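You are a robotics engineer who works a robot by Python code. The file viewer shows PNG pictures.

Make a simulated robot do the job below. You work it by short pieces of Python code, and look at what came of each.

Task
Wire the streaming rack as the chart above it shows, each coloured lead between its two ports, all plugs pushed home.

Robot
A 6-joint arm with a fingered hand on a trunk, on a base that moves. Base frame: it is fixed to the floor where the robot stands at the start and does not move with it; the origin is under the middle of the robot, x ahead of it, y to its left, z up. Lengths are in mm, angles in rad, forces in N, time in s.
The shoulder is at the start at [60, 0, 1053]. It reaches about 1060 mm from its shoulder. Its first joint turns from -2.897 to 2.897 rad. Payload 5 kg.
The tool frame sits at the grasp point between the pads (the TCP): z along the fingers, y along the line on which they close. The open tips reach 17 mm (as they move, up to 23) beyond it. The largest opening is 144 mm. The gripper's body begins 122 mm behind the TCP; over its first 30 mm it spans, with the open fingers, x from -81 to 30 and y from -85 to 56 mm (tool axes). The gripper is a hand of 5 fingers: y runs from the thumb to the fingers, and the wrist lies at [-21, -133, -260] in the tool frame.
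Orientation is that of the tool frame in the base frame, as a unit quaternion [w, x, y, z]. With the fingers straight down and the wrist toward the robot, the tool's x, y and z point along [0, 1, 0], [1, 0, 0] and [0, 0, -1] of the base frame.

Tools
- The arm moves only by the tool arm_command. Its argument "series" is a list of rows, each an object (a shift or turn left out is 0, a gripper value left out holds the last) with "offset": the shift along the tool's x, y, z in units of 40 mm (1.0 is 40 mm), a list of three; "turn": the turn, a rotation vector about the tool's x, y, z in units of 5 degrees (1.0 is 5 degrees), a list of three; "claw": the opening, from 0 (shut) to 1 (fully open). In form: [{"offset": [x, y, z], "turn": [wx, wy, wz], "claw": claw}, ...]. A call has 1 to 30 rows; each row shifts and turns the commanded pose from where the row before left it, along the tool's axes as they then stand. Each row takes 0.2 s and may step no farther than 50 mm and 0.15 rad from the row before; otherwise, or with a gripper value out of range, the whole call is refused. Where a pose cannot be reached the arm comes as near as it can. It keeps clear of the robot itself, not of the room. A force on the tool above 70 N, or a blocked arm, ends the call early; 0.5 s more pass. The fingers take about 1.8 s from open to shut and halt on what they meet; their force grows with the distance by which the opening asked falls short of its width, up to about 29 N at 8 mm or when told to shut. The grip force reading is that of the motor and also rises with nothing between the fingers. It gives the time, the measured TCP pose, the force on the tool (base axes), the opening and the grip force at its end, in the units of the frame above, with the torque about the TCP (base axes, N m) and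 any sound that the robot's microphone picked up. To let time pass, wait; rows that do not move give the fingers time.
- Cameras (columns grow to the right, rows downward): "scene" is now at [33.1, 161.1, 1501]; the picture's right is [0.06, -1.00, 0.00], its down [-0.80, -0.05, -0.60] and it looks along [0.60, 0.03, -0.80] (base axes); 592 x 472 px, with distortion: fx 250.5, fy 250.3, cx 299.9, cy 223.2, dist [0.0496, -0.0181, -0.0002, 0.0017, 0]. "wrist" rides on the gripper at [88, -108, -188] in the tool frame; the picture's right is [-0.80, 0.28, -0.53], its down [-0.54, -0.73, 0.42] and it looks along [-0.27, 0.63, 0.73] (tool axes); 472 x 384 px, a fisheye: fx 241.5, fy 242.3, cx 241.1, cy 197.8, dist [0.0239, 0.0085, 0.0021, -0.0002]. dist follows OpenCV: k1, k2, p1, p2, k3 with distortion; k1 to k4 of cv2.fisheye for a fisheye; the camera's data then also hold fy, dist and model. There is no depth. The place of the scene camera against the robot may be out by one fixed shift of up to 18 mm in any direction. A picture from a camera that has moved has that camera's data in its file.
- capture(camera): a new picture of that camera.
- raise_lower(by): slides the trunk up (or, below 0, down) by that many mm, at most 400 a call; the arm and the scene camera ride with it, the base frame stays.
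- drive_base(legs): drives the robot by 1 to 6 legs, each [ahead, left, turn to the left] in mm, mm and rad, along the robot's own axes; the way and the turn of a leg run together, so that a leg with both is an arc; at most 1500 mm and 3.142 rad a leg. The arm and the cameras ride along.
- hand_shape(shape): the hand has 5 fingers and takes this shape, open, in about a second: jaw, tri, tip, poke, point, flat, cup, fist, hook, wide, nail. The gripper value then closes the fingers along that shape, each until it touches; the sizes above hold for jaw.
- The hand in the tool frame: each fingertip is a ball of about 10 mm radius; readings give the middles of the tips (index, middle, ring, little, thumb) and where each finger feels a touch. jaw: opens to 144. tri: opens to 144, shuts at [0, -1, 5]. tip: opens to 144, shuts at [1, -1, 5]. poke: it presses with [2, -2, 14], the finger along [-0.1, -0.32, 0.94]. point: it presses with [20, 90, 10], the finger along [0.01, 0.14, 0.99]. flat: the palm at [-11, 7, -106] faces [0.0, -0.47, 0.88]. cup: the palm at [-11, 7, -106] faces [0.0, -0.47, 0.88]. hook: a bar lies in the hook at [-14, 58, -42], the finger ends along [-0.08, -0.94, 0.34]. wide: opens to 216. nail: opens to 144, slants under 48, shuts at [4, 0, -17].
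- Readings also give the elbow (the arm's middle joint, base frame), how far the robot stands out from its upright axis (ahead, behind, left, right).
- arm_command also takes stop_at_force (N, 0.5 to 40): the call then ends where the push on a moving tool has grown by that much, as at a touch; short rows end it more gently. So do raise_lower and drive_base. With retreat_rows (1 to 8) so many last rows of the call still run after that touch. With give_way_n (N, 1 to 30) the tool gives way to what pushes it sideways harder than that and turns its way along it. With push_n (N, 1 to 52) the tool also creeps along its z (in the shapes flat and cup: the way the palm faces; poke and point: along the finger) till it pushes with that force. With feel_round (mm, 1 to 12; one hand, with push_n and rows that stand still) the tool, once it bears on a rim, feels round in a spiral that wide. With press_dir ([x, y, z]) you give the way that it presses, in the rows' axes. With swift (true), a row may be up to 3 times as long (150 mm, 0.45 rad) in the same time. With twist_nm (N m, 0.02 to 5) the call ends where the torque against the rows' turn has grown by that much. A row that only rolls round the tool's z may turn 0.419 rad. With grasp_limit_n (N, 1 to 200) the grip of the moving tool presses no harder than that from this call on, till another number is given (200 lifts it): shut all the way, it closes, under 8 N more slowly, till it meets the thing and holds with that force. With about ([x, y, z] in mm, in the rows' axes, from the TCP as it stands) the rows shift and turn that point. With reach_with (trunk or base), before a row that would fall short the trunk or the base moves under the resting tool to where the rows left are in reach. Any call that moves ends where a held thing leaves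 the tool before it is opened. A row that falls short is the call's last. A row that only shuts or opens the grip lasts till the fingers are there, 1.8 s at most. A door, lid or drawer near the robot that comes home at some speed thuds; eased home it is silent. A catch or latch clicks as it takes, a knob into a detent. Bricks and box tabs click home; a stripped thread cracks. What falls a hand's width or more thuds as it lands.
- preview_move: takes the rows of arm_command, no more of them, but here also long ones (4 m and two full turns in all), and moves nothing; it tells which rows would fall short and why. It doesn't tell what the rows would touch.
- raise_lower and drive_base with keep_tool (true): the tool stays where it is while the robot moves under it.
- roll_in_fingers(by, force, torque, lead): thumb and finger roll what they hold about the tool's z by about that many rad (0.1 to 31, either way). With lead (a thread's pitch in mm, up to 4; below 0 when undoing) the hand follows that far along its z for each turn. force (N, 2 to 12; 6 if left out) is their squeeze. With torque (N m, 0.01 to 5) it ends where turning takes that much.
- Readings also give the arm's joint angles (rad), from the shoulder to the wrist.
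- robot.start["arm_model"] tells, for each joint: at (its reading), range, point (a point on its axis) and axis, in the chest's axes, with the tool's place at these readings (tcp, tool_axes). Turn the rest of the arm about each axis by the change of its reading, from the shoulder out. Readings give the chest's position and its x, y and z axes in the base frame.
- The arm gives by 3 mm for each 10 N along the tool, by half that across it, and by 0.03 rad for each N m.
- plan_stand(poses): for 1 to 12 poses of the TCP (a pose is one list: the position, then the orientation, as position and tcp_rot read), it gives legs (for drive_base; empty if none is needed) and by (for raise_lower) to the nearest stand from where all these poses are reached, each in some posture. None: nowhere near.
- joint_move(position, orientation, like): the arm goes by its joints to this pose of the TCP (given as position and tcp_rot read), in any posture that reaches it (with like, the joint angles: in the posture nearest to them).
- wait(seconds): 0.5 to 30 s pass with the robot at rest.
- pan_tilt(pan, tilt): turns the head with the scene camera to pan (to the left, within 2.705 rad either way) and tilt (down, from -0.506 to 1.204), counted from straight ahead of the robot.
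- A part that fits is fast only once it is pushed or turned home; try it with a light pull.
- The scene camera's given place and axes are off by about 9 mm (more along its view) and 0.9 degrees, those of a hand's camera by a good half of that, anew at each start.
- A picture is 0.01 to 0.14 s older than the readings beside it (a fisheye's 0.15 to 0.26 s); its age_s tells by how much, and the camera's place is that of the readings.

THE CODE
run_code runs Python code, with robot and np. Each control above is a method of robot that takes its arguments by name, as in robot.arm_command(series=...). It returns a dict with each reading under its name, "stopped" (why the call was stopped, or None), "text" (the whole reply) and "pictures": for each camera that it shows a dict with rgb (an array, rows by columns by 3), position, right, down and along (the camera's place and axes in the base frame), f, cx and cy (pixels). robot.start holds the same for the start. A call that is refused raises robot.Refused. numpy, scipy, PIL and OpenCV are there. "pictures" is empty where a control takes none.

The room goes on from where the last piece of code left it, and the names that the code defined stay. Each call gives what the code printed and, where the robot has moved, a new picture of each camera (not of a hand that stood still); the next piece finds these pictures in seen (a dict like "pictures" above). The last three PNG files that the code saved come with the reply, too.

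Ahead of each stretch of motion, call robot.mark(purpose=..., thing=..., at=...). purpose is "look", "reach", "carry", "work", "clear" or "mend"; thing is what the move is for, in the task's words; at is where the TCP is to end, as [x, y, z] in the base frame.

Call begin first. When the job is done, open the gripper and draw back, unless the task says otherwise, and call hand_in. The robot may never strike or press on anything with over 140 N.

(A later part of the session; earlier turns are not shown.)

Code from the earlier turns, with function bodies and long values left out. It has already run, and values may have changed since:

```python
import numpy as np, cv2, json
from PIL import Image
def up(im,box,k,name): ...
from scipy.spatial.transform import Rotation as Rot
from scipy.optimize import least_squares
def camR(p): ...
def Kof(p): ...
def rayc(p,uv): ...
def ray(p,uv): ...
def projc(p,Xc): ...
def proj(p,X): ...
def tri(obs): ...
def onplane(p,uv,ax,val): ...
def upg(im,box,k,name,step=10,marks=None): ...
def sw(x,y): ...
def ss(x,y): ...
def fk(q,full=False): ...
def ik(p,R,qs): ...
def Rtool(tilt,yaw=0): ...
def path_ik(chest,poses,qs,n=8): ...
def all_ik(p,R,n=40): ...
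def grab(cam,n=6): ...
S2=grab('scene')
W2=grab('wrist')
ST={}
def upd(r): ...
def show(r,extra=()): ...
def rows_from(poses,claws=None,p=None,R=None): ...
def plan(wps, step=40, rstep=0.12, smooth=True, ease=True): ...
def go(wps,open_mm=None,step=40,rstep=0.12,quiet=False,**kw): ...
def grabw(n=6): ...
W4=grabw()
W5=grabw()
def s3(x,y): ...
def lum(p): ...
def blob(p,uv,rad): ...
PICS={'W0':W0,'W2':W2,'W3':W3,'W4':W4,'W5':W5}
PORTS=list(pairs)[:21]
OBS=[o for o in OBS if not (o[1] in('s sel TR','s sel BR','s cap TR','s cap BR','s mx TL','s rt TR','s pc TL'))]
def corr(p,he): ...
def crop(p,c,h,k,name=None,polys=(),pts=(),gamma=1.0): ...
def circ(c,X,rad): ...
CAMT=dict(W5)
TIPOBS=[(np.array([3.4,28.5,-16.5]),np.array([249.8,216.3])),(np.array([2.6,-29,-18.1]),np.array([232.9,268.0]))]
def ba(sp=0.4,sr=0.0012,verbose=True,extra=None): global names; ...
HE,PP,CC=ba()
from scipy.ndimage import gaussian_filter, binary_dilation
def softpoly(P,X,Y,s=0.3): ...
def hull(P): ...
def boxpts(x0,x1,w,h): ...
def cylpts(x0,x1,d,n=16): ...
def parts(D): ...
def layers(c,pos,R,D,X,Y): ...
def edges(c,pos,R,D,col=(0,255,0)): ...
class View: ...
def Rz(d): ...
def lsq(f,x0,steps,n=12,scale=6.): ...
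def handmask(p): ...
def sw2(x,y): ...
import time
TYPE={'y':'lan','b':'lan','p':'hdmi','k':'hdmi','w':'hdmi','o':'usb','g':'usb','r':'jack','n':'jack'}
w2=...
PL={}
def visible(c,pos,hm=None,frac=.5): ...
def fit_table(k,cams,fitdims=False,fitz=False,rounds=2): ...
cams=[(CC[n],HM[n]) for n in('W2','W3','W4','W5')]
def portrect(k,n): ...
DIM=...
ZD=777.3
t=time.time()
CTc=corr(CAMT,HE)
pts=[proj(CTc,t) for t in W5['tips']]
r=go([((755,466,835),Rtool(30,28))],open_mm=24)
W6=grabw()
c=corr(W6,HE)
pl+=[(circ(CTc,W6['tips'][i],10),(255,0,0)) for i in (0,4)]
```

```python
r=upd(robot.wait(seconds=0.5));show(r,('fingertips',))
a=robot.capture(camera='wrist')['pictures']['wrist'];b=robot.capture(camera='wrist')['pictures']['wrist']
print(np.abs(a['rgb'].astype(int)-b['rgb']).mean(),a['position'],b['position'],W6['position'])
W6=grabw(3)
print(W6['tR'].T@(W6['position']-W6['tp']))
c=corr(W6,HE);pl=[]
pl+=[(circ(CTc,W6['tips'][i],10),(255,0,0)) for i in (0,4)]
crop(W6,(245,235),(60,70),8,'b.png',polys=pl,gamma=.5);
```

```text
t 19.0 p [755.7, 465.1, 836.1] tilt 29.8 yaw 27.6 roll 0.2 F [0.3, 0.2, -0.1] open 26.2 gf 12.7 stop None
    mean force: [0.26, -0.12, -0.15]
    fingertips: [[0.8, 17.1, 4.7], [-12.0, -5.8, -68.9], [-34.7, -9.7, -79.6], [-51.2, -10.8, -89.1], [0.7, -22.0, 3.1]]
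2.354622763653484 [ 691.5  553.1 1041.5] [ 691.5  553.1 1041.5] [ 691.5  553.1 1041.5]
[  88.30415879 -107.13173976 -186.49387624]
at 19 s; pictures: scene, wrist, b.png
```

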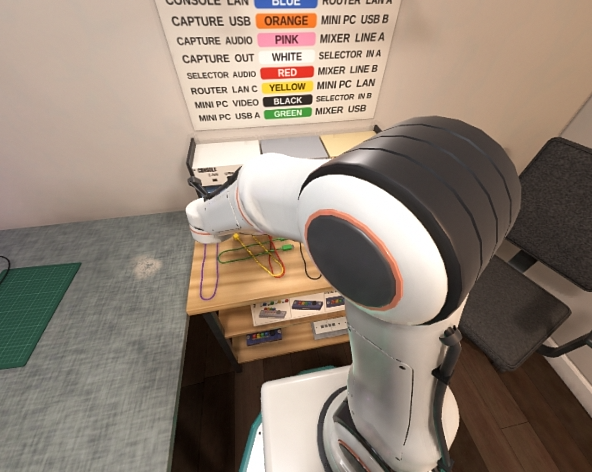

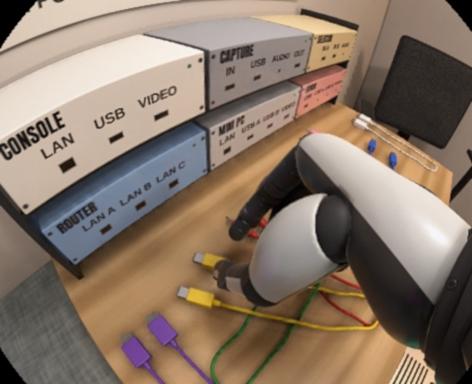

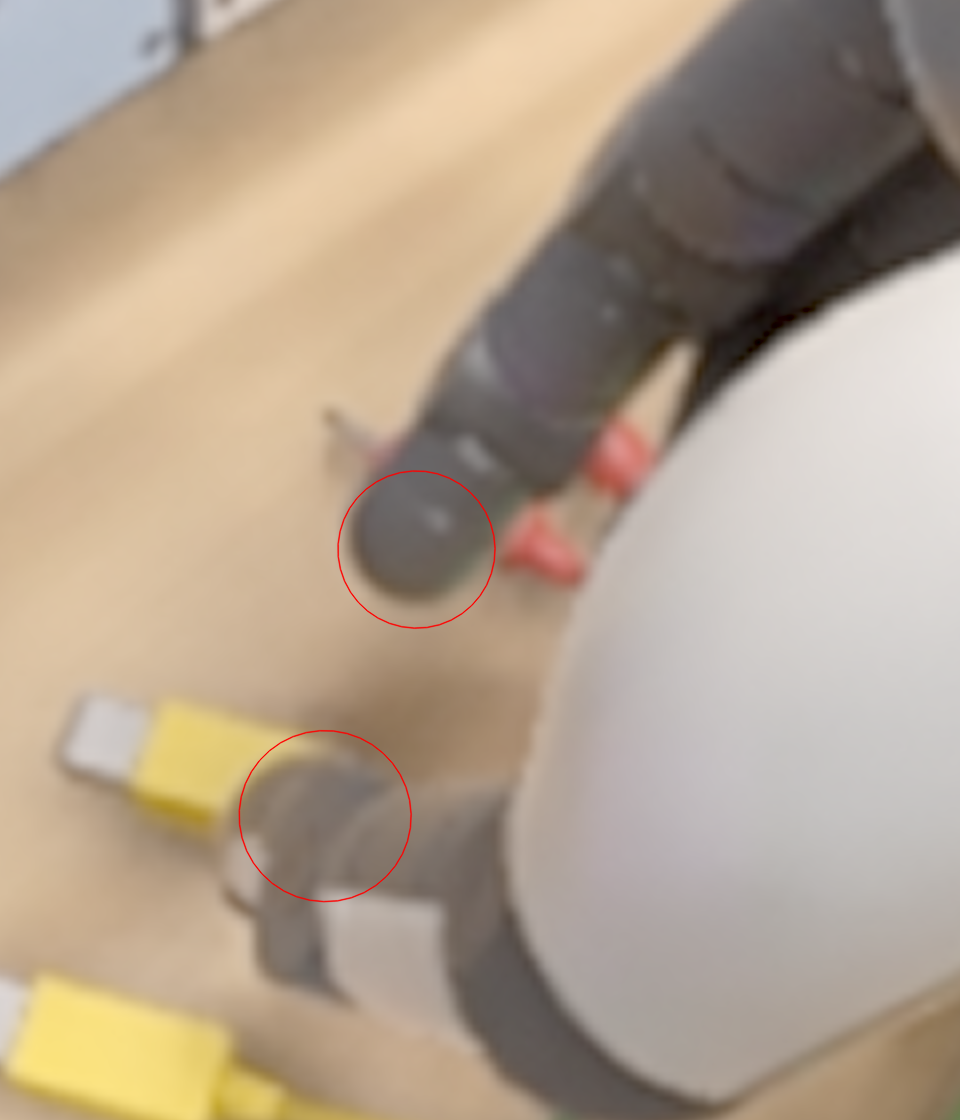

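```python
r=upd(robot.wait(seconds=0.5));print(r['text'])
W6=grabw(4)
print(W6['tR'].T@(W6['position']-W6['tp']))
c=corr(W6,HE);pl=[]
pl+=[(circ(CTc,W6['tips'][i],10),(255,0,0)) for i in (0,4)]
crop(W6,(245,235),(60,70),8,'b.png',polys=pl,gamma=.5);
```

```text
time: 19.5
position: [755.8, 465.1, 836.1]
tcp_rot: [-0.06, 0.938, 0.231, 0.25]
contact_force: [0.1, -0.2, 0.3]
mean force: [-0.19, -0.14, 0.68]
torque: [0.0, 0.0, 0.01]
opening: 21.8
grasp_force: 0.0
shape: tip
fingertips: [[-0.2, 20.6, 6.3], [-12.3, -5.3, -67.7], [-34.9, -9.6, -78.9], [-51.9, -10.5, -87.8], [0.2, -23.1, 4.1]]
joint angles: [-0.59, 0.159, 0.0, 2.143, -1.379, 0.918, 2.443]
elbow: [286.6, 328.9, 1295.9]
trunk travel left (down, up): [-362.0, 228.0]
robot x, y, heading: [150.0, 273.3, 0.008]
stands out: [635.0, 319.0, 319.0, 319.0]
chest position: [149.4, 275.9, 953.0]
chest axes: [[1.0, 0.0044, -0.0007], [-0.0044, 1.0, -0.001], [0.0007, 0.001, 1.0]]
head pan, tilt: [-0.178, 0.798]
[  88.22734711 -107.17810758 -186.53803493]
at 20 s; pictures: scene, wrist, b.png
```

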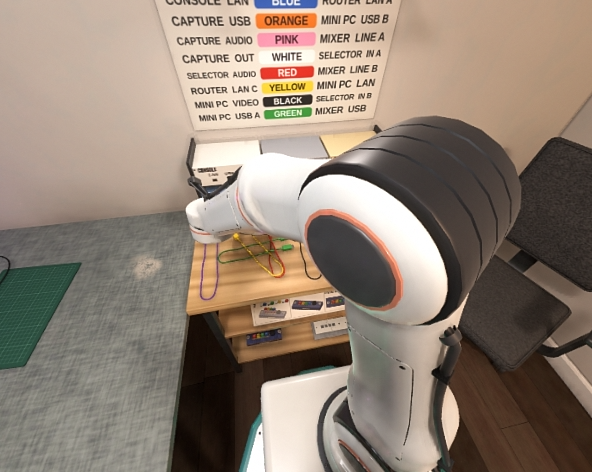

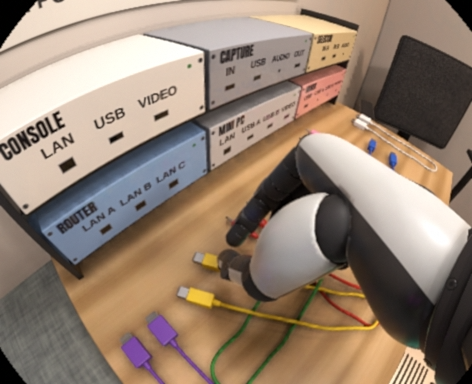

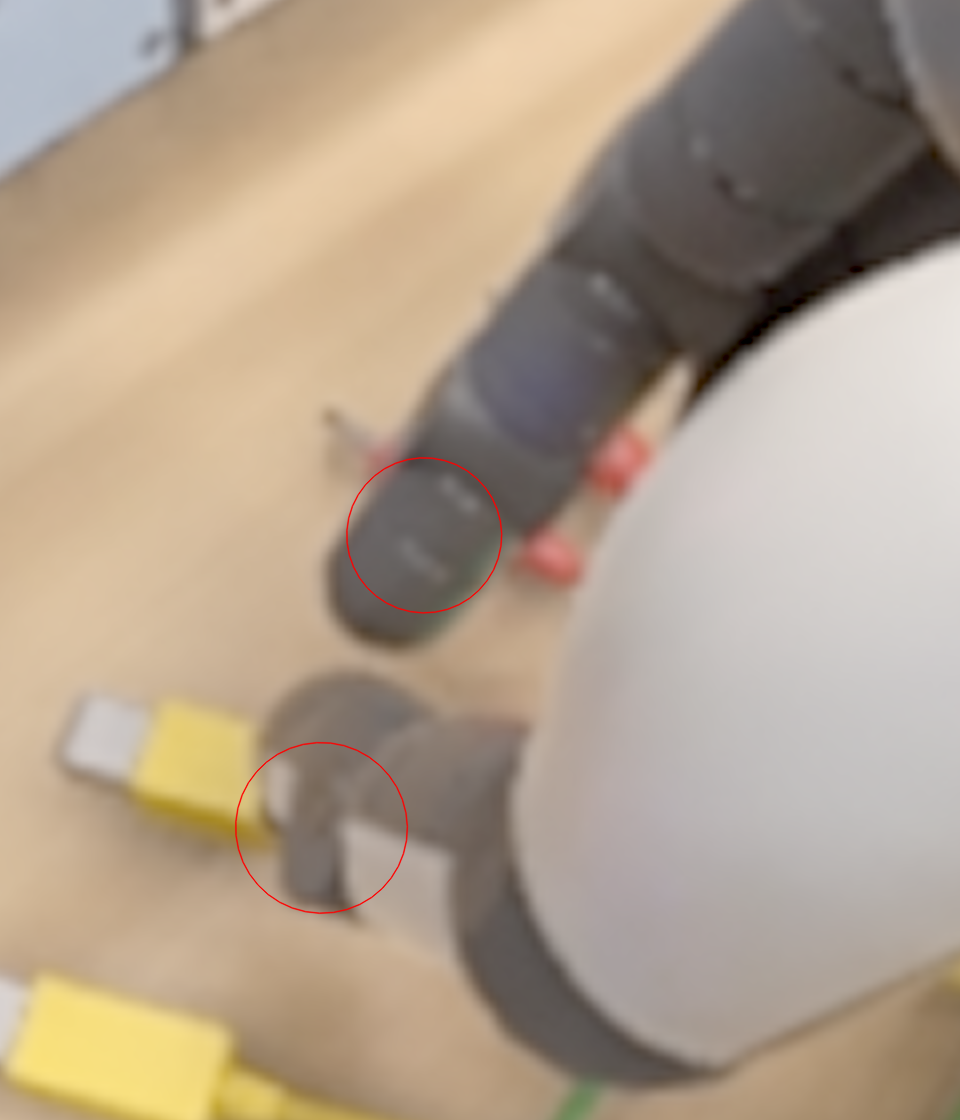

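```python
time.sleep(1.0)
x=robot.capture(camera='wrist');print(x['text'],x['taken'],x['pictures']['wrist']['age_s'])
W6=grabw(4)
pl=[(circ(CTc,W6['tips'][i],10),(255,0,0)) for i in (0,4)]
crop(W6,(245,235),(60,70),8,'b.png',polys=pl,gamma=.5);
```

```text
taken  0.209
at 20 s; pictures: b.png
```

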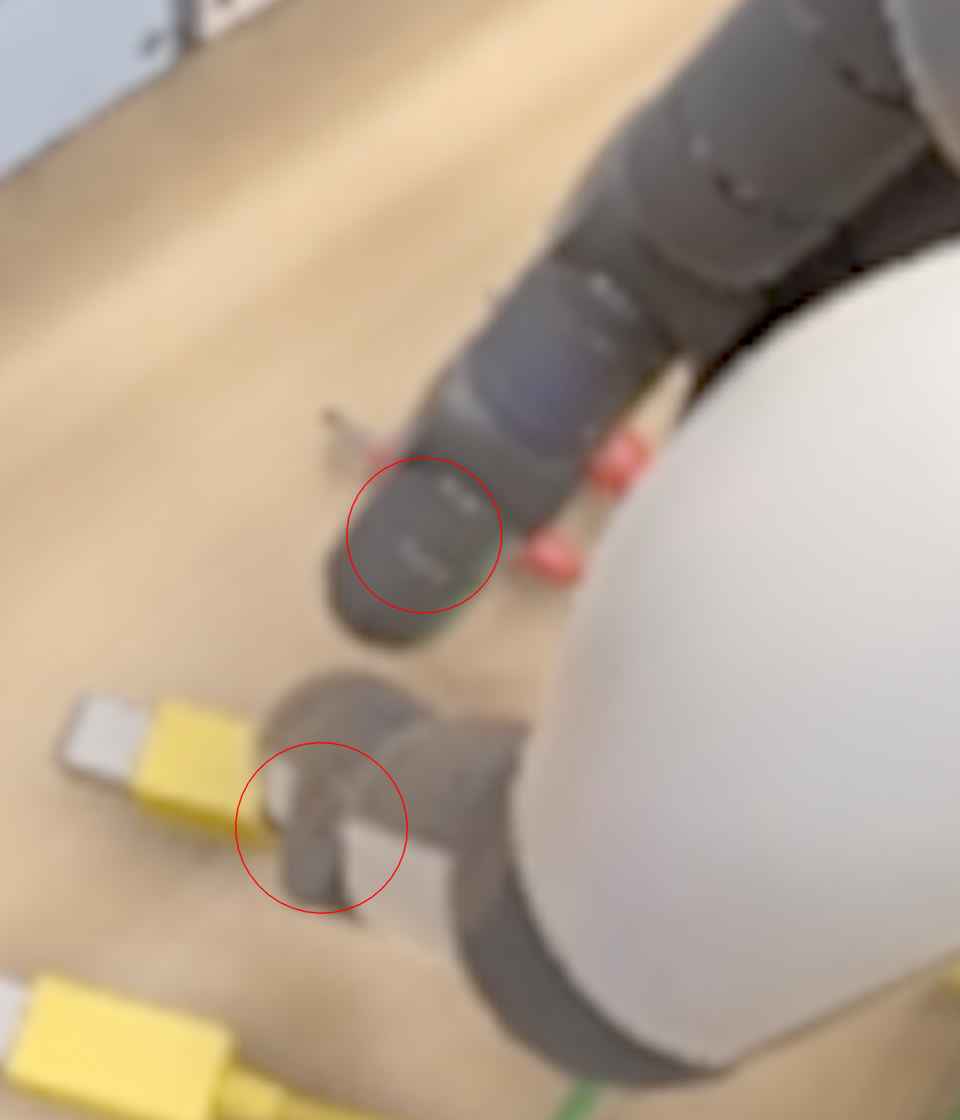

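```python
G=np.array([0,-1.2,5.2]);TILT=35
def tcp_for(pinch,R): return np.array(pinch,float)-R@G
def pinch_now(): return ST['p']+ST['R']@G
def go(wps,open_mm=None,step=40,rstep=0.12,quiet=False,rest=0,**kw):
    poses=plan(wps,step,rstep)
    poses+= [poses[-1]]*rest
    cl=None if open_mm is None else [open_mm/144.]+[None]*(len(poses)-1)
    rows=rows_from(poses,cl)
    for i in range(0,len(rows),30):
        r=upd(robot.arm_command(series=rows[i:i+30],**kw))
        if r['stopped']: break
    if not quiet: show(r)
    return r
_show=show
def show(r,extra=()):
    R=ST['R'];y=R[:,1]
    yaw=np.degrees(np.arctan2(y[0],-y[1]));Q=Rz(-yaw)@R
    print('t',r.get('time'),'pinch',pinch_now().round(1),'tilt %.1f yaw %.1f roll %.1f'%(np.degrees(np.arctan2(Q[0,2],-Q[2,2])),yaw,np.degrees(np.arcsin(y[2]))),'F',r['contact_force'],'open',r['opening'],'gf',r['grasp_force'],'tips',r['fingertips'][0],r['fingertips'][4],'stop',r['stopped'])
    known=('time','position','tcp_rot','contact_force','torque','opening','grasp_force','shape','fingertips','joint','elbow','trunk travel','robot x','stands out','chest','head pan')
    for l in r['text'].split('\n'):
        if not l.startswith(known) or l.startswith(tuple(extra)+('\0',)): print('   ',l)
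P=PL['y2'];R=Rtool(TILT,P['yaw']);g=P['pos']+Rz(P['yaw'])@[-3,0,0];g[2]=ZD+10
robot.mark(purpose="reach", thing="yellow lead's plug", at=tcp_for(g,R).round().tolist())
r=go([(tcp_for(g+[0,0,14],R),R)],open_mm=25,step=25,rest=1)
W7=grabw(4)
c=corr(W7,HE);pl=[]
for k in ('y1','y2'): pl+=edges(c,PL[k]['pos'],Rz(PL[k]['yaw']),DIM[TYPE[k[0]]])
pl+=[(circ(CTc,W7['tips'][i],10),(255,0,0)) for i in (0,4)]
crop(W7,(235,255),(50,55),9,'b.png',polys=pl,gamma=.6);
```

```text
t 20.6 pinch [773.  476.4 801.1] tilt 35.2 yaw 28.6 roll -0.1 F [0.3, 0.6, 0.0] open 24.6 gf 0.1 tips [-0.1, 22.2, 5.3] [-0.2, -23.7, 3.6] stop None
at 21 s; pictures: scene, wrist, b.png
```

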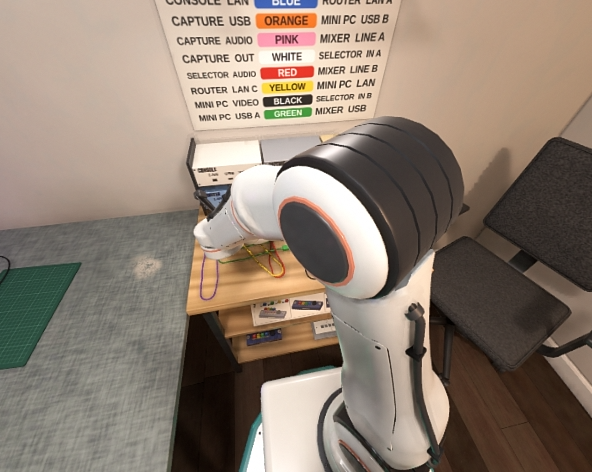

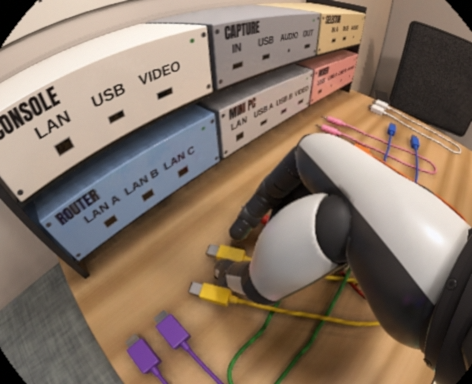

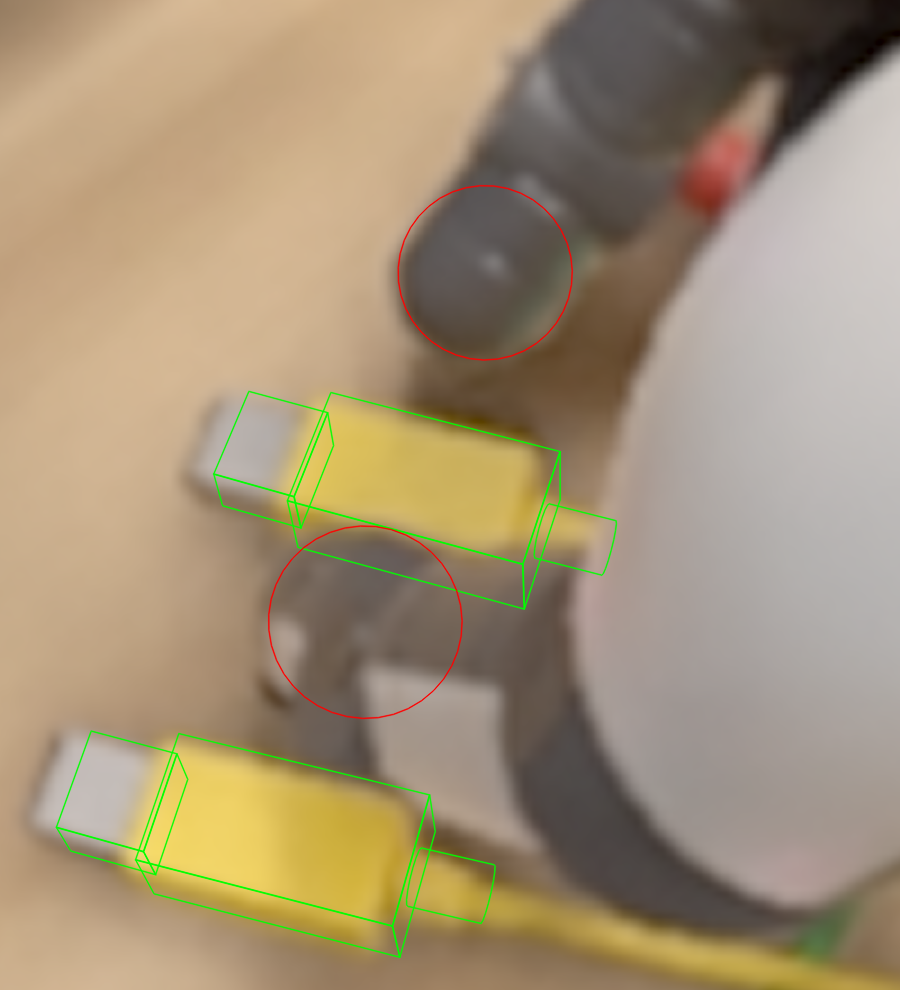

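```python
r=go([(tcp_for(g+[0,0,-4],R),R)],step=3,stop_at_force=2.0)
print(r['text'])
```

```text
t 22.0 pinch [769.  474.9 793.2] tilt 35.1 yaw 28.6 roll -0.1 F [0.4, 0.2, 1.6] open 25.5 gf 0.1 tips [1.6, 21.8, 6.3] [-0.2, -23.7, 3.6] stop stopped in row 5: the force on the tool changed by as much as was asked; the commanded pose now lies on the row's line, as far along as the tool got
    touch: [-, -, -, -, [-7.2, -26.2, 16.5]]
    stopped in row 5: the force on the tool changed by as much as was asked; the commanded pose now lies on the row's line, as far along as the tool got
time: 22.0
position: [767.0, 472.4, 797.5]
tcp_rot: [-0.075, 0.924, 0.235, 0.292]
contact_force: [0.4, 0.2, 1.6]
torque: [0.05, 0.0, 0.01]
opening: 25.5
grasp_force: 0.1
shape: tip
fingertips: [[1.6, 21.8, 6.3], [-12.1, -5.1, -66.9], [-34.9, -9.6, -78.9], [-52.7, -11.6, -88.1], [-0.2, -23.7, 3.6]]
touch: [-, -, -, -, [-7.2, -26.2, 16.5]]
joint angles: [-0.585, 0.244, 0.0, 2.194, -1.609, 0.822, 2.793]
elbow: [308.9, 342.2, 1287.9]
joints allow a turn about the tool's z of: [3.142, -0.524]
trunk travel left (down, up): [-362.0, 228.0]
robot x, y, heading: [150.0, 273.3, 0.008]
stands out: [649.0, 319.0, 319.0, 319.0]
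chest position: [149.4, 275.9, 953.0]
chest axes: [[1.0, 0.0044, -0.0007], [-0.0044, 1.0, -0.001], [0.0007, 0.001, 1.0]]
head pan, tilt: [-0.178, 0.798]
stopped in row 5: the force on the tool changed by as much as was asked; the commanded pose now lies on the row's line, as far along as the tool got
at 22 s; pictures: scene, wrist
```

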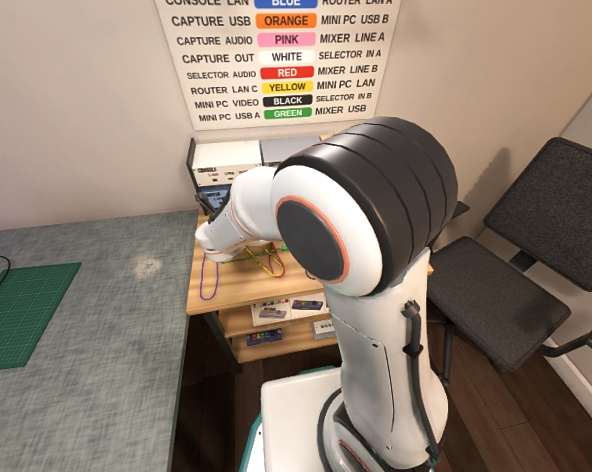

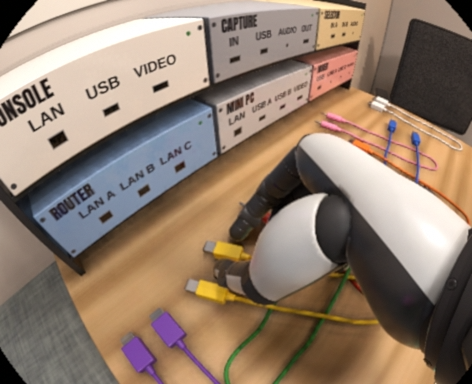

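```python
W8=grabw(4)
print(W8['tR'].T@(W8['position']-W8['tp']))
def pnp(W,verbose=True,skip=()):
    # refine the camera's pose from the sockets and screws that are in view
    c=corr(W,HE);hm=handmask(W);hm=binary_dilation(hm,iterations=6);obs=[]
    for k,X in PP.items():
        if k in skip or k in('mx A','mx PH','mx B') or not visible(c,X,hm): continue
        d=c['position']-X;dist=np.linalg.norm(d)
        if dist>520 or -d[0]/dist<0.16: continue
        u0=proj(c,X)
        if min(u0[0],u0[1],471-u0[0],383-u0[1])<12: continue
        u=blob(c,u0,3 if (k[0:2] in('s ','le') or 'AUD' in k) else max(4,2000/dist))
        obs.append((k,X,u,u-u0))
    if len(obs)<3: return c
    md=np.median([o[3] for o in obs],0);obs=[o for o in obs if np.linalg.norm(o[3]-md)<1.6]
    if len(obs)<3: return c
    X=np.array([o[1] for o in obs]);U=np.array([o[2] for o in obs])
    s=least_squares(lambda x:np.r_[((proj(corr(W,HE+x),X)-U)/0.15).ravel(),x[:3]/0.7,x[3:]/0.002],np.zeros(6),loss='soft_l1',x_scale=[1,1,1,.003,.003,.003])
    if verbose: print('pnp n',len(obs),'shift px',md.round(2),'d',s.x.round(4),'rms',(np.sqrt(np.mean(s.fun[:-6]**2))*.15).round(2))
    return corr(W,HE+s.x)
for W in (W6,W7,W8): c=pnp(W)
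pl=[]
for k in ('y1','y2'): pl+=edges(c,PL[k]['pos'],Rz(PL[k]['yaw']),DIM[TYPE[k[0]]])
pl+=[(circ(CTc,W8['tips'][i],10),(255,0,0)) for i in (0,4)]
crop(W8,(235,255),(50,55),9,'b.png',polys=pl,gamma=.6);
```

```text
[  88.7309346  -105.9081829  -187.65774175]
pnp n 22 shift px [ 0.06 -0.09] d [ 0.5708 -1.0291  0.0607 -0.0033 -0.0017 -0.0021] rms 0.04
pnp n 23 shift px [-1.21 -0.89] d [ 1.6136 -0.6054  1.6468 -0.0032 -0.0005 -0.003 ] rms 0.06
pnp n 23 shift px [ 0.31 -0.82] d [ 0.4578 -0.4295  0.0212 -0.0048 -0.0031  0.0006] rms 0.07
at 22 s; pictures: b.png
```

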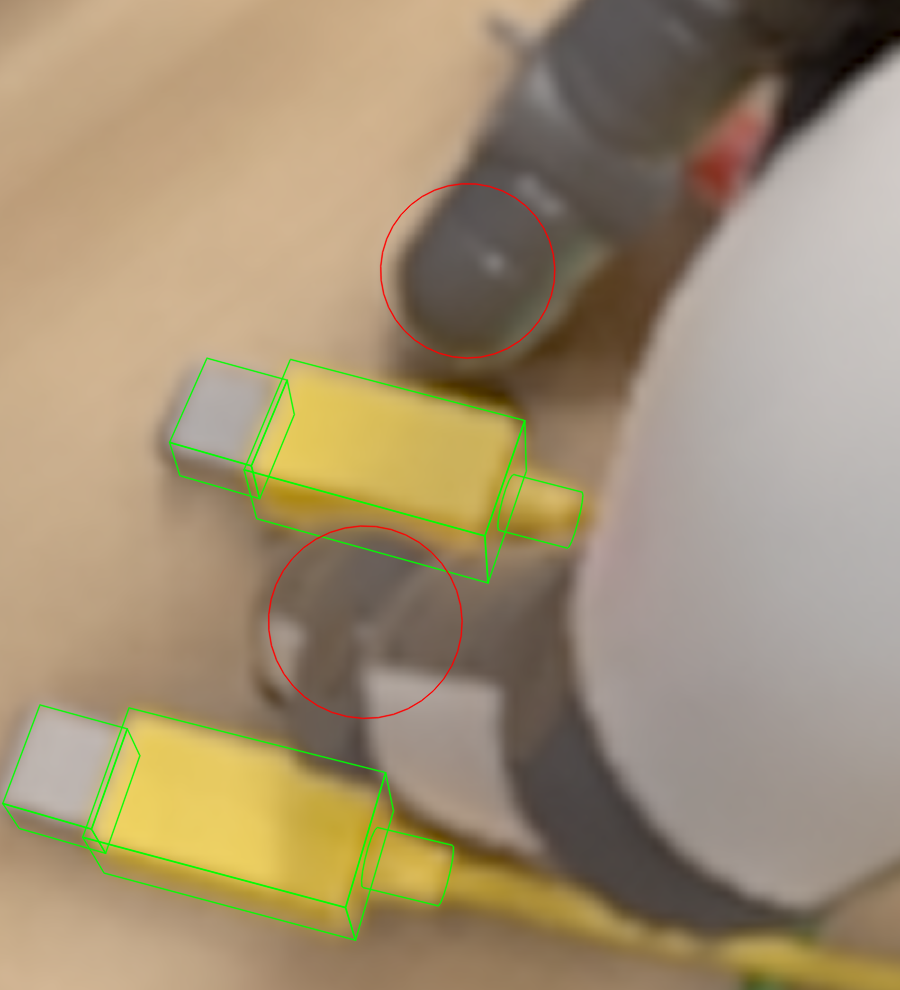

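```python
robot.mark(purpose="carry", thing="yellow lead's plug", at=[775,470,822])
r=upd(robot.arm_command(series=[{'claw':0.0},{},{}],grasp_limit_n=18));show(r)
W9=grabw(3)
R=ST['R'].copy()
r=go([(ST['p']+[0,0,25],R)],step=8,rest=2)
W10=grabw(4)
Image.fromarray(np.hstack([crop(W,(232,255),(40,45),9,gamma=.6) for W in (W9,W10)])).save('b.png')
```

```text
t 23.9 pinch [769.2 474.7 793.3] tilt 35.1 yaw 28.5 roll -0.1 F [-0.2, 0.5, 0.7] open 11.7 gf 7.7 tips [1.3, 15.2, 5.6] [0.0, -16.6, 4.6] stop None
    mean force: [-0.26, -0.03, 0.87]
    touch: [[0.9, 6.7, 6.7], -, -, -, [-1.0, -7.6, 6.2]]
t 25.5 pinch [771.2 474.2 818.2] tilt 35.2 yaw 28.6 roll -0.1 F [-0.1, -0.3, -0.3] open 11.6 gf 7.9 tips [1.3, 15.2, 5.6] [0.5, -16.6, 3.7] stop None
    mean force: [0.05, 0.12, 0.03]
    touch: [[1.9, 7.0, 6.0], -, -, -, [-1.4, -7.9, 5.0]]
at 26 s; pictures: scene, wrist, b.png
```

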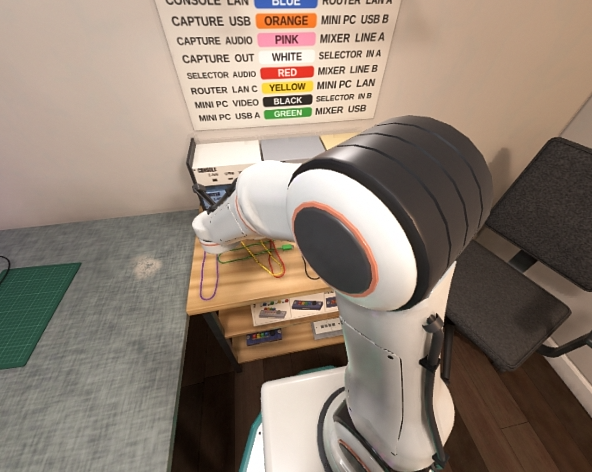

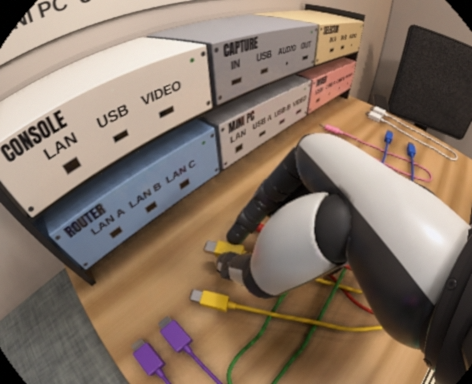

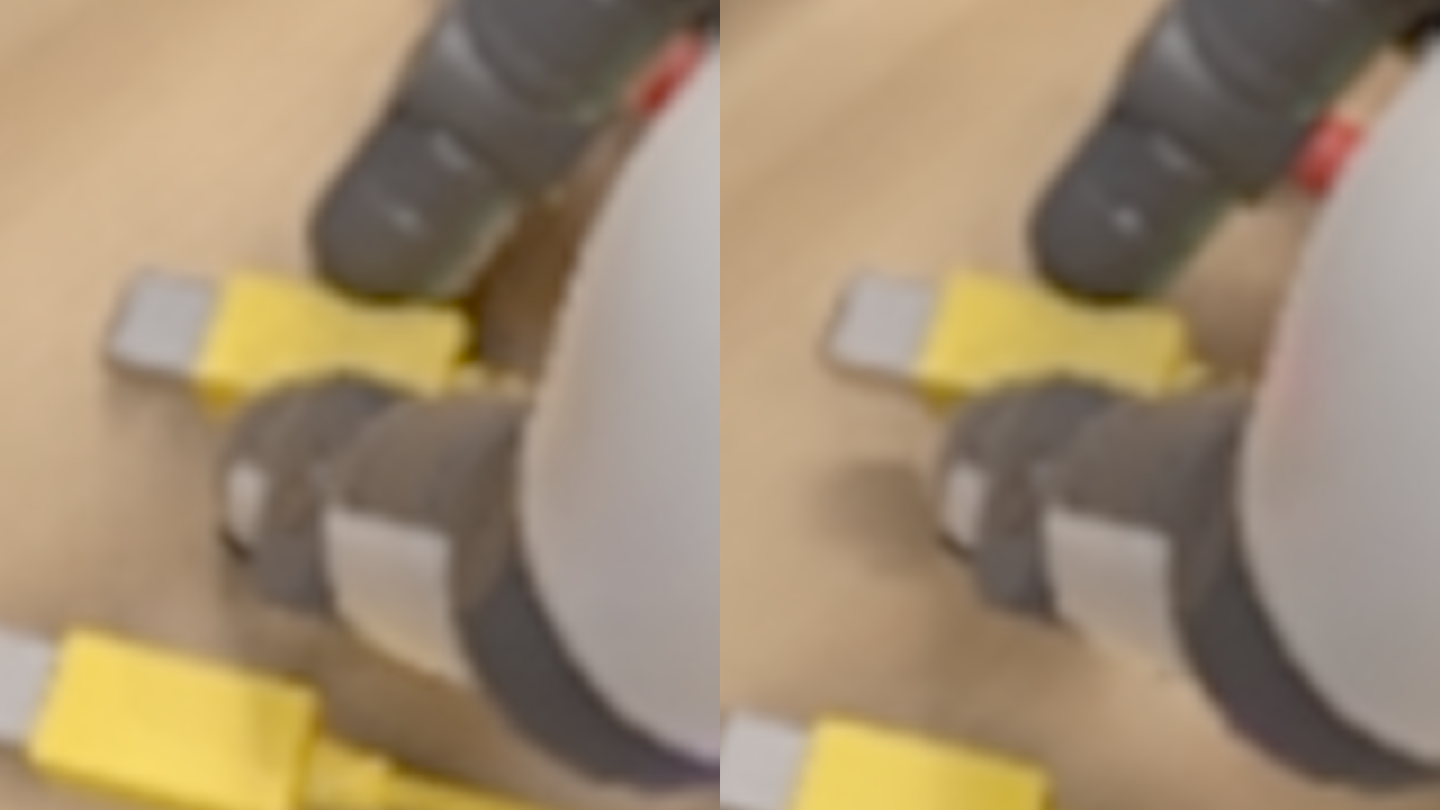

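```python
def fingermask(W,thr=None):
    # dark and grey fingers near the pinch + the fixed hand outline
    m=np.zeros(W['rgb'].shape[:2],np.uint8)
    ti,th=W['tips'][0],W['tips'][4]
    ui,ut=proj(CTc,np.array([0,ti[1],5.5])),proj(CTc,np.array([0,th[1],4.0]))
    idx_=np.array([(-9,2),(-8,-5),(2,-18),(30,-55),(60,-50),(20,-4),(12,2),(8,8),(2,10.5),(-4,9)])+ui
    thb=np.array([(-12.5,6),(-11,-4),(-5,-9),(2,-11),(8,-8.5),(19,-8),(23,-24),(36,-50),(80,-60),(80,40),(20,26),(-8,18)])+ut
    for a in (idx_,thb): cv2.fillPoly(m,[(a*16).astype(np.int32)],1,shift=4)
    cv2.fillPoly(m,[np.array([(250,265),(256,240),(270,210),(298,136),(320,128),(472,200),(472,384),(400,350),(350,285),(280,312),(250,300)])],1)
    return m>0
def handmask(W): return binary_dilation(fingermask(W),iterations=1)
DIM['lan'].update(W=14.6,H=11.5,l=10.5,w=12,h=8)
def maskpoly(m):
    cs,_=cv2.findContours(m.astype(np.uint8),cv2.RETR_LIST,cv2.CHAIN_APPROX_NONE);return [(c[:,0,:],(255,0,0)) for c in cs]
def eul(R): 
    y,p,r_=Rot.from_matrix(R).as_euler('ZYX',degrees=True);return np.array([y,-p,r_])   # yaw, pitch (nose up +), roll
def Reul(e): return Rot.from_euler('ZYX',[e[0],-e[1],e[2]],degrees=True).as_matrix()
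def fit6(c,D,pos,e,sp,se,excl,rounds=2,m=3,wt=6.):
    # sp: prior sigma of position (base axes); se: of yaw, pitch, roll
    x0=np.r_[pos,e];x=x0.copy();sg=np.r_[sp,se]
    for rd in range(rounds):
        v=View(c,x[:3],Reul(x[3:]),D,excl,m=m)
        f=lambda x:np.r_[v.res(x[:3],Reul(x[3:]),D),np.repeat((x-x0)/sg*wt*2/5,25)]
        x,r,A=lsq(f,x,[.12,.12,.12,.4,.6,.6],10)
    return x,np.sqrt(np.mean(r[:-150]**2)),v
c9=pnp(W9);c10=pnp(W10);D=DIM['lan']
x9,e,_=fit6(c9,D,np.r_[PL['y2']['pos'][:2],ZD+D['H']/2],[28.3,0,0],[5,5,.05],[10,.1,.1],handmask(W9));print(x9.round(1),e)
x9b,e,_=fit6(c9,D,x9[:3],x9[3:],[5,5,5],[10,10,10],handmask(W9));print(x9b.round(1),e)
def tocam(c,pos,R): return camR(c).T@(pos-c['position']),camR(c).T@R
def fromcam(c,h): return c['position']+camR(c)@h[0],camR(c)@h[1]
HP=tocam(c9,x9[:3],Reul(x9[3:]))
p,Rp=fromcam(c10,HP);print(p.round(1),eul(Rp).round(1))
x10,e,_=fit6(c10,D,p,eul(Rp),[2,2,.5],[5,5,2],handmask(W10));print(x10.round(1),e)
x10b,e,_=fit6(c10,D,p,eul(Rp),[5,5,5],[10,10,10],handmask(W10));print(x10b.round(1),e)
print('in tool',fromcam(CTc,HP)[0].round(1))
Image.fromarray(np.hstack([crop(W,(227,252),(30,30),12,gamma=.7,polys=edges(c,x[:3],Reul(x[3:]),D)+maskpoly(handmask(W))) for W,c,x in ((W9,c9,x9),(W10,c10,x10))])).save('b.png')
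```

```text
pnp n 24 shift px [ 0.47 -0.66] d [ 0.2041 -0.6721  0.3183 -0.0042 -0.003   0.0004] rms 0.08
pnp n 24 shift px [-0.46 -0.73] d [ 1.3396 -0.6228  0.6935 -0.004  -0.003  -0.0013] rms 0.06
[775.6 474.3 783.   31.2  -0.   -0. ] 10.117937582760781
[777.5 473.2 778.8  30.1  -1.8   0.3] 10.07120422367557
[776.8 473.9 807.8] [31.2 -0.1 -0. ]
[777.  473.8 807.2  27.6  -6.6  -0.1] 9.430252661623683
[784.1 469.8 793.   31.4   0.5  -0.5] 9.148828302114202
in tool [-2.4  0.9 16.5]
at 26 s; pictures: b.png
```

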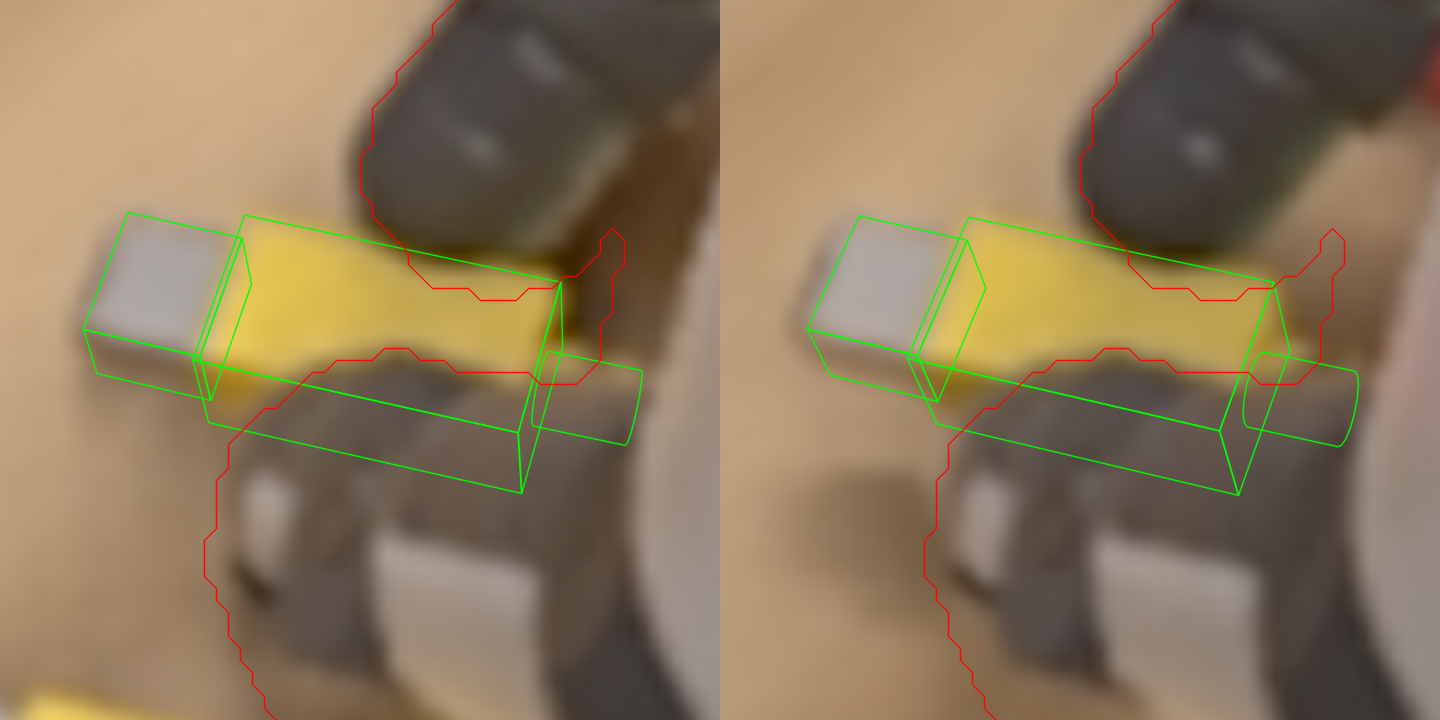

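```python
def detect(W,c,skip=()):
    hm=binary_dilation(handmask(W),iterations=6);obs=[]
    for k,X in PP.items():
        if k in skip or not visible(c,X,hm): continue
        d=c['position']-X;dist=np.linalg.norm(d)
        if dist>480 or -d[0]/dist<0.16: continue
        u0=proj(c,X)
        if min(u0[0],u0[1],471-u0[0],383-u0[1])<12: continue
        u=blob(c,u0,3 if (k[0:2] in('s ','le') or 'AUD' in k or k in('mx A','mx B','mx PH')) else max(4,2000/dist))
        if np.linalg.norm(u-u0)<0.6: obs.append((k,u))
    return obs
for n,W in (('W6',W6),('W8',W8),('W10',W10)):
    PICS[n]=W;OBS+=[(n,k,u) for k,u in detect(W,pnp(W,False))]
oldPP=dict(PP);oldCC=CC;oldHE=HE
TIPOBS=TIPOBS[:2]
HE,PP,CC=ba(sp=0.5,sr=0.0018,extra=lambda he,P:np.array([(P['rt C'][2]-oldPP['rt C'][2]-2.5)/0.3]))
CTc=corr(CAMT,HE)
A_=np.array([PP[k] for k in PORTS if k not in('mx A','mx PH')]);cf=np.polyfit(A_[:,1],A_[:,0],1);RYAW=-np.degrees(np.arctan(cf[0]));print(RYAW)
# rigid shift old->new applied to plugs
ks=[k for k in PP];a=np.array([oldPP[k] for k in ks]);b=np.array([PP[k] for k in ks])
rot,_=Rot.align_vectors(b-b.mean(0),a-a.mean(0));print(rot.as_rotvec(),b.mean(0)-a.mean(0),np.std(b-b.mean(0))/np.std(a-a.mean(0)))
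for k in PL: PL[k]['pos']=rot.apply(PL[k]['pos']-a.mean(0))+b.mean(0);print(k,PL[k]['pos'].round(1))
```

```text
he [ 6.8155  1.3211 -4.5257  0.0002 -0.0008 -0.0021] [0.5071 0.4476 0.7665 0.0015 0.0013 0.0016] cost 25.006278407588177 399
sel A [874.2 134.  928.3] [0.6 0.5 0.6]
sel B [875.2  86.2 928.4] [0.7 0.5 0.6]
sel AUD [876.1  38.2 928.5] [0.7 0.6 0.7]
cap OUT [872.5 224.8 928.1] [0.6 0.6 0.5]
cap AUD [871.5 272.7 928. ] [0.5 0.6 0.5]
cap USB [870.6 320.6 927.9] [0.6 0.6 0.4]
mx USB [873.9 157.7 833.5] [0.7 0.6 0.6]
mx A [874.3 110.2 834.2] [0.7 0.6 0.7]
mx B [876.1  61.9 833.3] [0.8 0.6 0.7]
mx PH [876.8  14.5 833.8] [0.9 0.6 0.8]
pc VID [872.6 224.8 833.3] [0.6 0.6 0.5]
pc UB [871.6 272.5 833.2] [0.6 0.6 0.4]
pc UA [870.6 320.5 833.2] [0.6 0.6 0.4]
pc LAN [869.6 368.4 833.1] [0.7 0.6 0.4]
cap IN [869.8 368.5 927.7] [0.6 0.6 0.4]
con VID [868.  459.3 927.5] [0.7 0.6 0.4]
rt C [867.9 459.2 832.8] [0.7 0.6 0.3]
rt B [866.9 507.1 832.8] [0.8 0.7 0.4]
rt A [866.  554.9 832.6] [0.9 0.7 0.4]
con USB [867.  507.1 927.4] [0.8 0.7 0.4]
con LAN [866.  555.  927.4] [0.8 0.7 0.4]
1.1353999390927734
[-0.00062681  0.00053036 -0.00233138] [-0.94446853  0.50179306  2.57175834] 0.9999920116834359
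p1 [752.7 607.3 783.4]
p2 [753.6 570.5 783.7]
y1 [754.  516.6 785.7]
y2 [774.1 476.6 785.6]
r1 [787.2 417.  784.8]
r2 [785.5 390.9 784.9]
g1 [720.7 361.  782.9]
g2 [678.1 356.7 784.4]
k1 [766.7 313.  785.2]
k2 [766.9 277.4 785.2]
o1 [756.6 239.5 784.4]
o2 [756.1 201.7 784.5]
n1 [826.1 189.4 785. ]
n2 [834.3 152.8 785. ]
w1 [790.7  16.3 785.6]
w2 [792.5 -20.4 785.6]
b1 [735.8  78.8 786.1]
b2 [682.5  80.7 786.1]
at 26 s; pictures: none, as the robot has not moved
```

```python
ZD=779.9
def fingermask(W,thr=None):
    m=np.zeros(W['rgb'].shape[:2],np.uint8)
    ti,th=W['tips'][0],W['tips'][4]
    mid=-0.7;half=(ti[1]-th[1])/2
    ui,ut=proj(CTc,np.array([0.5,mid+half,5.5])),proj(CTc,np.array([0,mid-half,4.0]))
    idx_=np.array([(-10.5,2),(-9.5,-5),(0,-19),(28,-56),(60,-50),(22,0),(14,4),(8,8.5),(2,10),(-6,8.5)])+ui
    thb=np.array([(-12.5,6),(-11,-4),(-5,-9),(2,-11),(8,-8.5),(19,-8),(22,-24),(36,-50),(80,-60),(80,40),(20,26),(-8,18)])+ut
    for a in (idx_,thb): cv2.fillPoly(m,[(a*16).astype(np.int32)],1,shift=4)
    cv2.fillPoly(m,[np.array([(250,265),(256,240),(270,210),(298,136),(320,128),(472,200),(472,384),(400,350),(350,285),(280,312),(250,300)])],1)
    return m>0
_layers=layers
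def layers(c,pos,R,D,X,Y):
    out,rem=_layers(c,pos,R,D,X,Y)
    U=proj(c,np.array([pos,pos+R[:,0]*14]));e=U[1]-U[0];s=((X-U[0,0])*e[0]+(Y-U[0,1])*e[1])/(e@e)
    key=(1,0) if D.get('round') else (1,5)
    if key in out: out[(7,0)]=out[key]*s*.7;out[(8,0)]=out[key]*s*s*.5
    return out,rem
D=DIM['lan'];c9=pnp(W9)
x9,e,_=fit6(c9,D,np.r_[PL['y2']['pos'][:2],ZD+D['H']/2],[28.3,0,0],[5,5,.05],[10,.1,.1],handmask(W9));print(x9.round(1),e)
HP=tocam(c9,x9[:3],Reul(x9[3:]));HT=fromcam(CTc,HP);print('in tool',HT[0].round(1))
def tool_for_plug(port,gap,D,HT,dy=0,dz=0):
    Rp=Rz(RYAW);pc=PP[port]+Rp@[-(gap+D['l']+D['L']/2),dy,dz]
    R=Rp@HT[1].T;return pc-R@HT[0],R
p,R=tool_for_plug('pc LAN',8,D,HT)
robot.mark(purpose="carry", thing="yellow lead's plug to MINI PC LAN", at=p.round().tolist())
r=go([(np.array([790,430,850.]),Rtool(35,12)),(p+[-18,0,3],R),(p,R)],step=25,rest=3)
W11=grabw(4);c=pnp(W11)
pp,Rp=fromcam(c,HP);print(pp.round(1),eul(Rp).round(1))
x,e,_=fit6(c,D,pp,eul(Rp),[2,2,.3],[4,1,1],handmask(W11));print(x.round(1),e)
def portpoly(c,k,D,col=(0,255,255)):
    w,h=D['w']+1,D['h']+1
    return [(proj(c,PP[k]+np.array([[0,a*w/2,b*h/2] for a,b in[(-1,-1),(1,-1),(1,1),(-1,1),(-1,-1)]])@Rz(RYAW).T),col)]
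Image.fromarray(np.hstack([crop(W9,(220,250),(35,35),10,gamma=.7,polys=edges(c9,x9[:3],Reul(x9[3:]),D)+maskpoly(handmask(W9))),crop(W11,(220,250),(35,35),10,gamma=.7,polys=edges(c,pp,Rp,D)+portpoly(c,'pc LAN',D))])).save('b.png')
```

```text
pnp n 24 shift px [ 0.58 -0.34] d [-0.523  -0.1259  0.2625 -0.0013 -0.0013  0.0012] rms 0.03
[774.6 474.7 785.6  31.7  -0.    0. ] 5.384175498320451
in tool [-1.7 -0.1 13.8]
t 27.6 pinch [834.7 369.8 841.5] tilt 34.8 yaw -2.3 roll 0.0 F [-0.3, -0.5, -0.3] open 12.1 gf 7.7 tips [1.3, 15.2, 5.6] [0.8, -16.4, 4.4] stop None
    mean force: [0.09, 0.02, -0.26]
    touch: [[0.1, 8.1, 6.2], -, -, -, [0.3, -6.4, 5.7]]
pnp n 19 shift px [0.67 0.77] d [-0.2622 -0.5469 -0.7508  0.0004 -0.0011  0.0005] rms 0.14
[838.  367.3 832.9] [ 1.  -0.3 -0.1]
[838.4 366.6 832.6   0.8  -1.2   1. ] 5.087102465324843
at 28 s; pictures: scene, wrist, b.png
```

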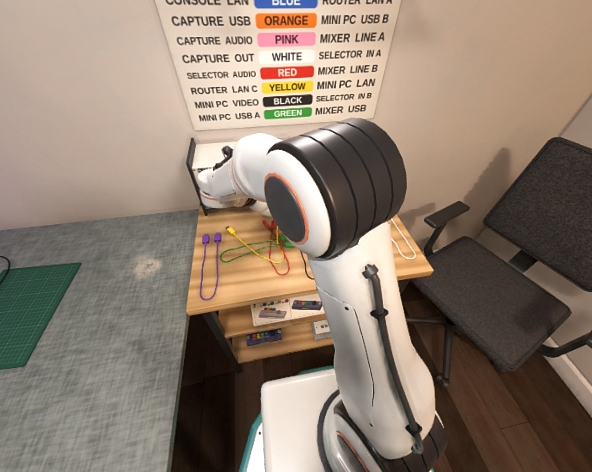

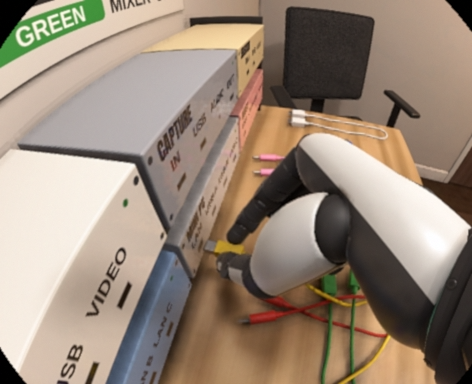

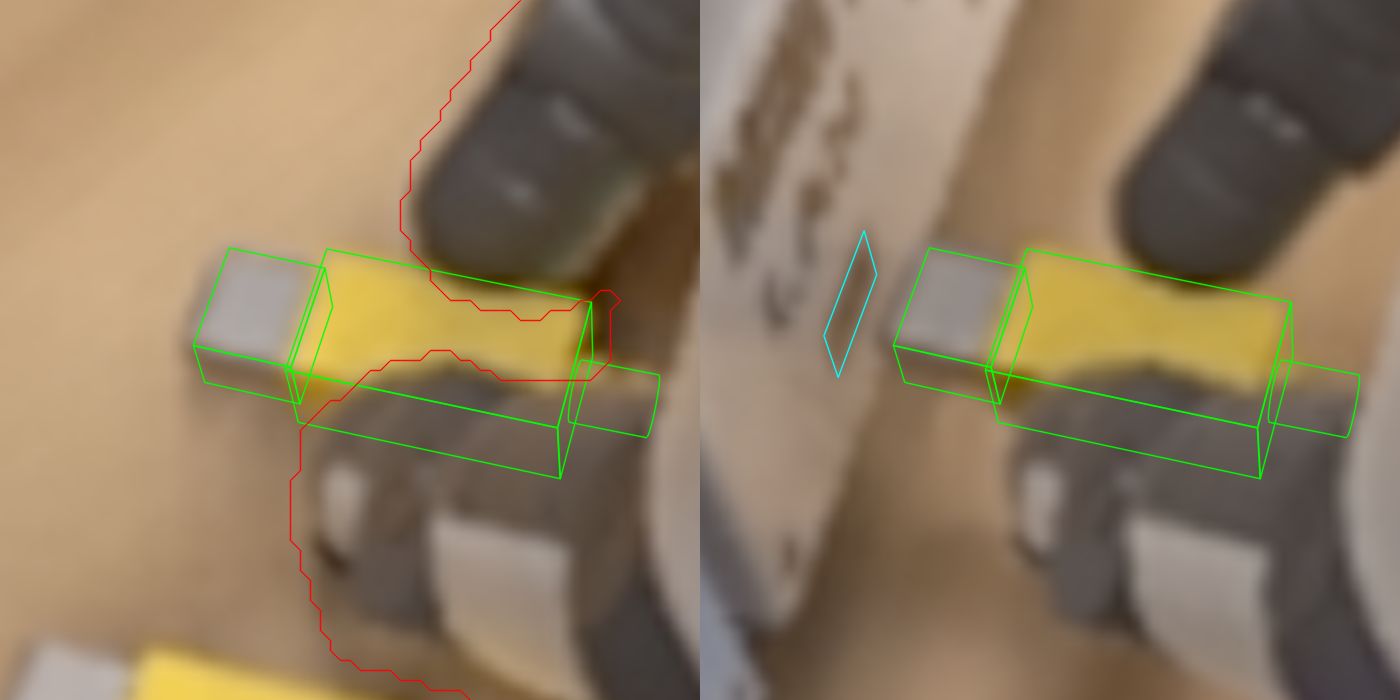

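```python
def rel(ds,rest=0,**kw):
    # ds: list of base-frame shifts, one row each
    R=ST['R'];rows=[{'offset':(R.T@np.array(d,float)/40).tolist()} for d in ds]+[{}]*rest
    r=upd(robot.arm_command(series=rows,**kw));show(r);return r
FW=Rz(RYAW)[:,0];LF=Rz(RYAW)[:,1];UP=np.array([0,0,1.])
robot.mark(purpose="work", thing="yellow plug into MINI PC LAN", at=(ST['p']+FW*17.6).round().tolist())
p_pre=pinch_now()
r=rel([FW*2+LF*0.8+UP*0.2]+[FW*2]*9,stop_at_force=4.0)
print('advance',(pinch_now()-p_pre)@FW)
W12=grabw(4);c=pnp(W12);pp,Rp=fromcam(c,HP);print(pp.round(1),eul(Rp).round(1))
crop(W12,(220,250),(35,35),12,'b.png',gamma=.7,polys=edges(c,pp,Rp,D)[3:]+portpoly(c,'pc LAN',D));
```

```text
t 29.7 pinch [843.2 369.8 841.4] tilt 34.9 yaw -2.1 roll 0.1 F [0.0, 0.9, -0.2] open 11.2 gf 15.2 tips [2.1, 13.8, 5.5] [0.9, -16.4, 4.2] stop stopped in row 8: the force on the tool changed by as much as was asked; the commanded pose now lies on the row's line, as far along as the tool got
    touch: [[1.3, 7.4, 5.9], -, -, -, [-0.1, -8.2, 5.9]]
    stopped in row 8: the force on the tool changed by as much as was asked; the commanded pose now lies on the row's line, as far along as the tool got
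advance 8.502346497847938
pnp n 19 shift px [0.78 0.7 ] d [-0.48   -0.9113  0.038  -0.0009 -0.0009  0.0008] rms 0.18
[848.  368.9 833.7] [ 1.  -0.1 -0.1]
at 30 s; pictures: scene, wrist, b.png
```

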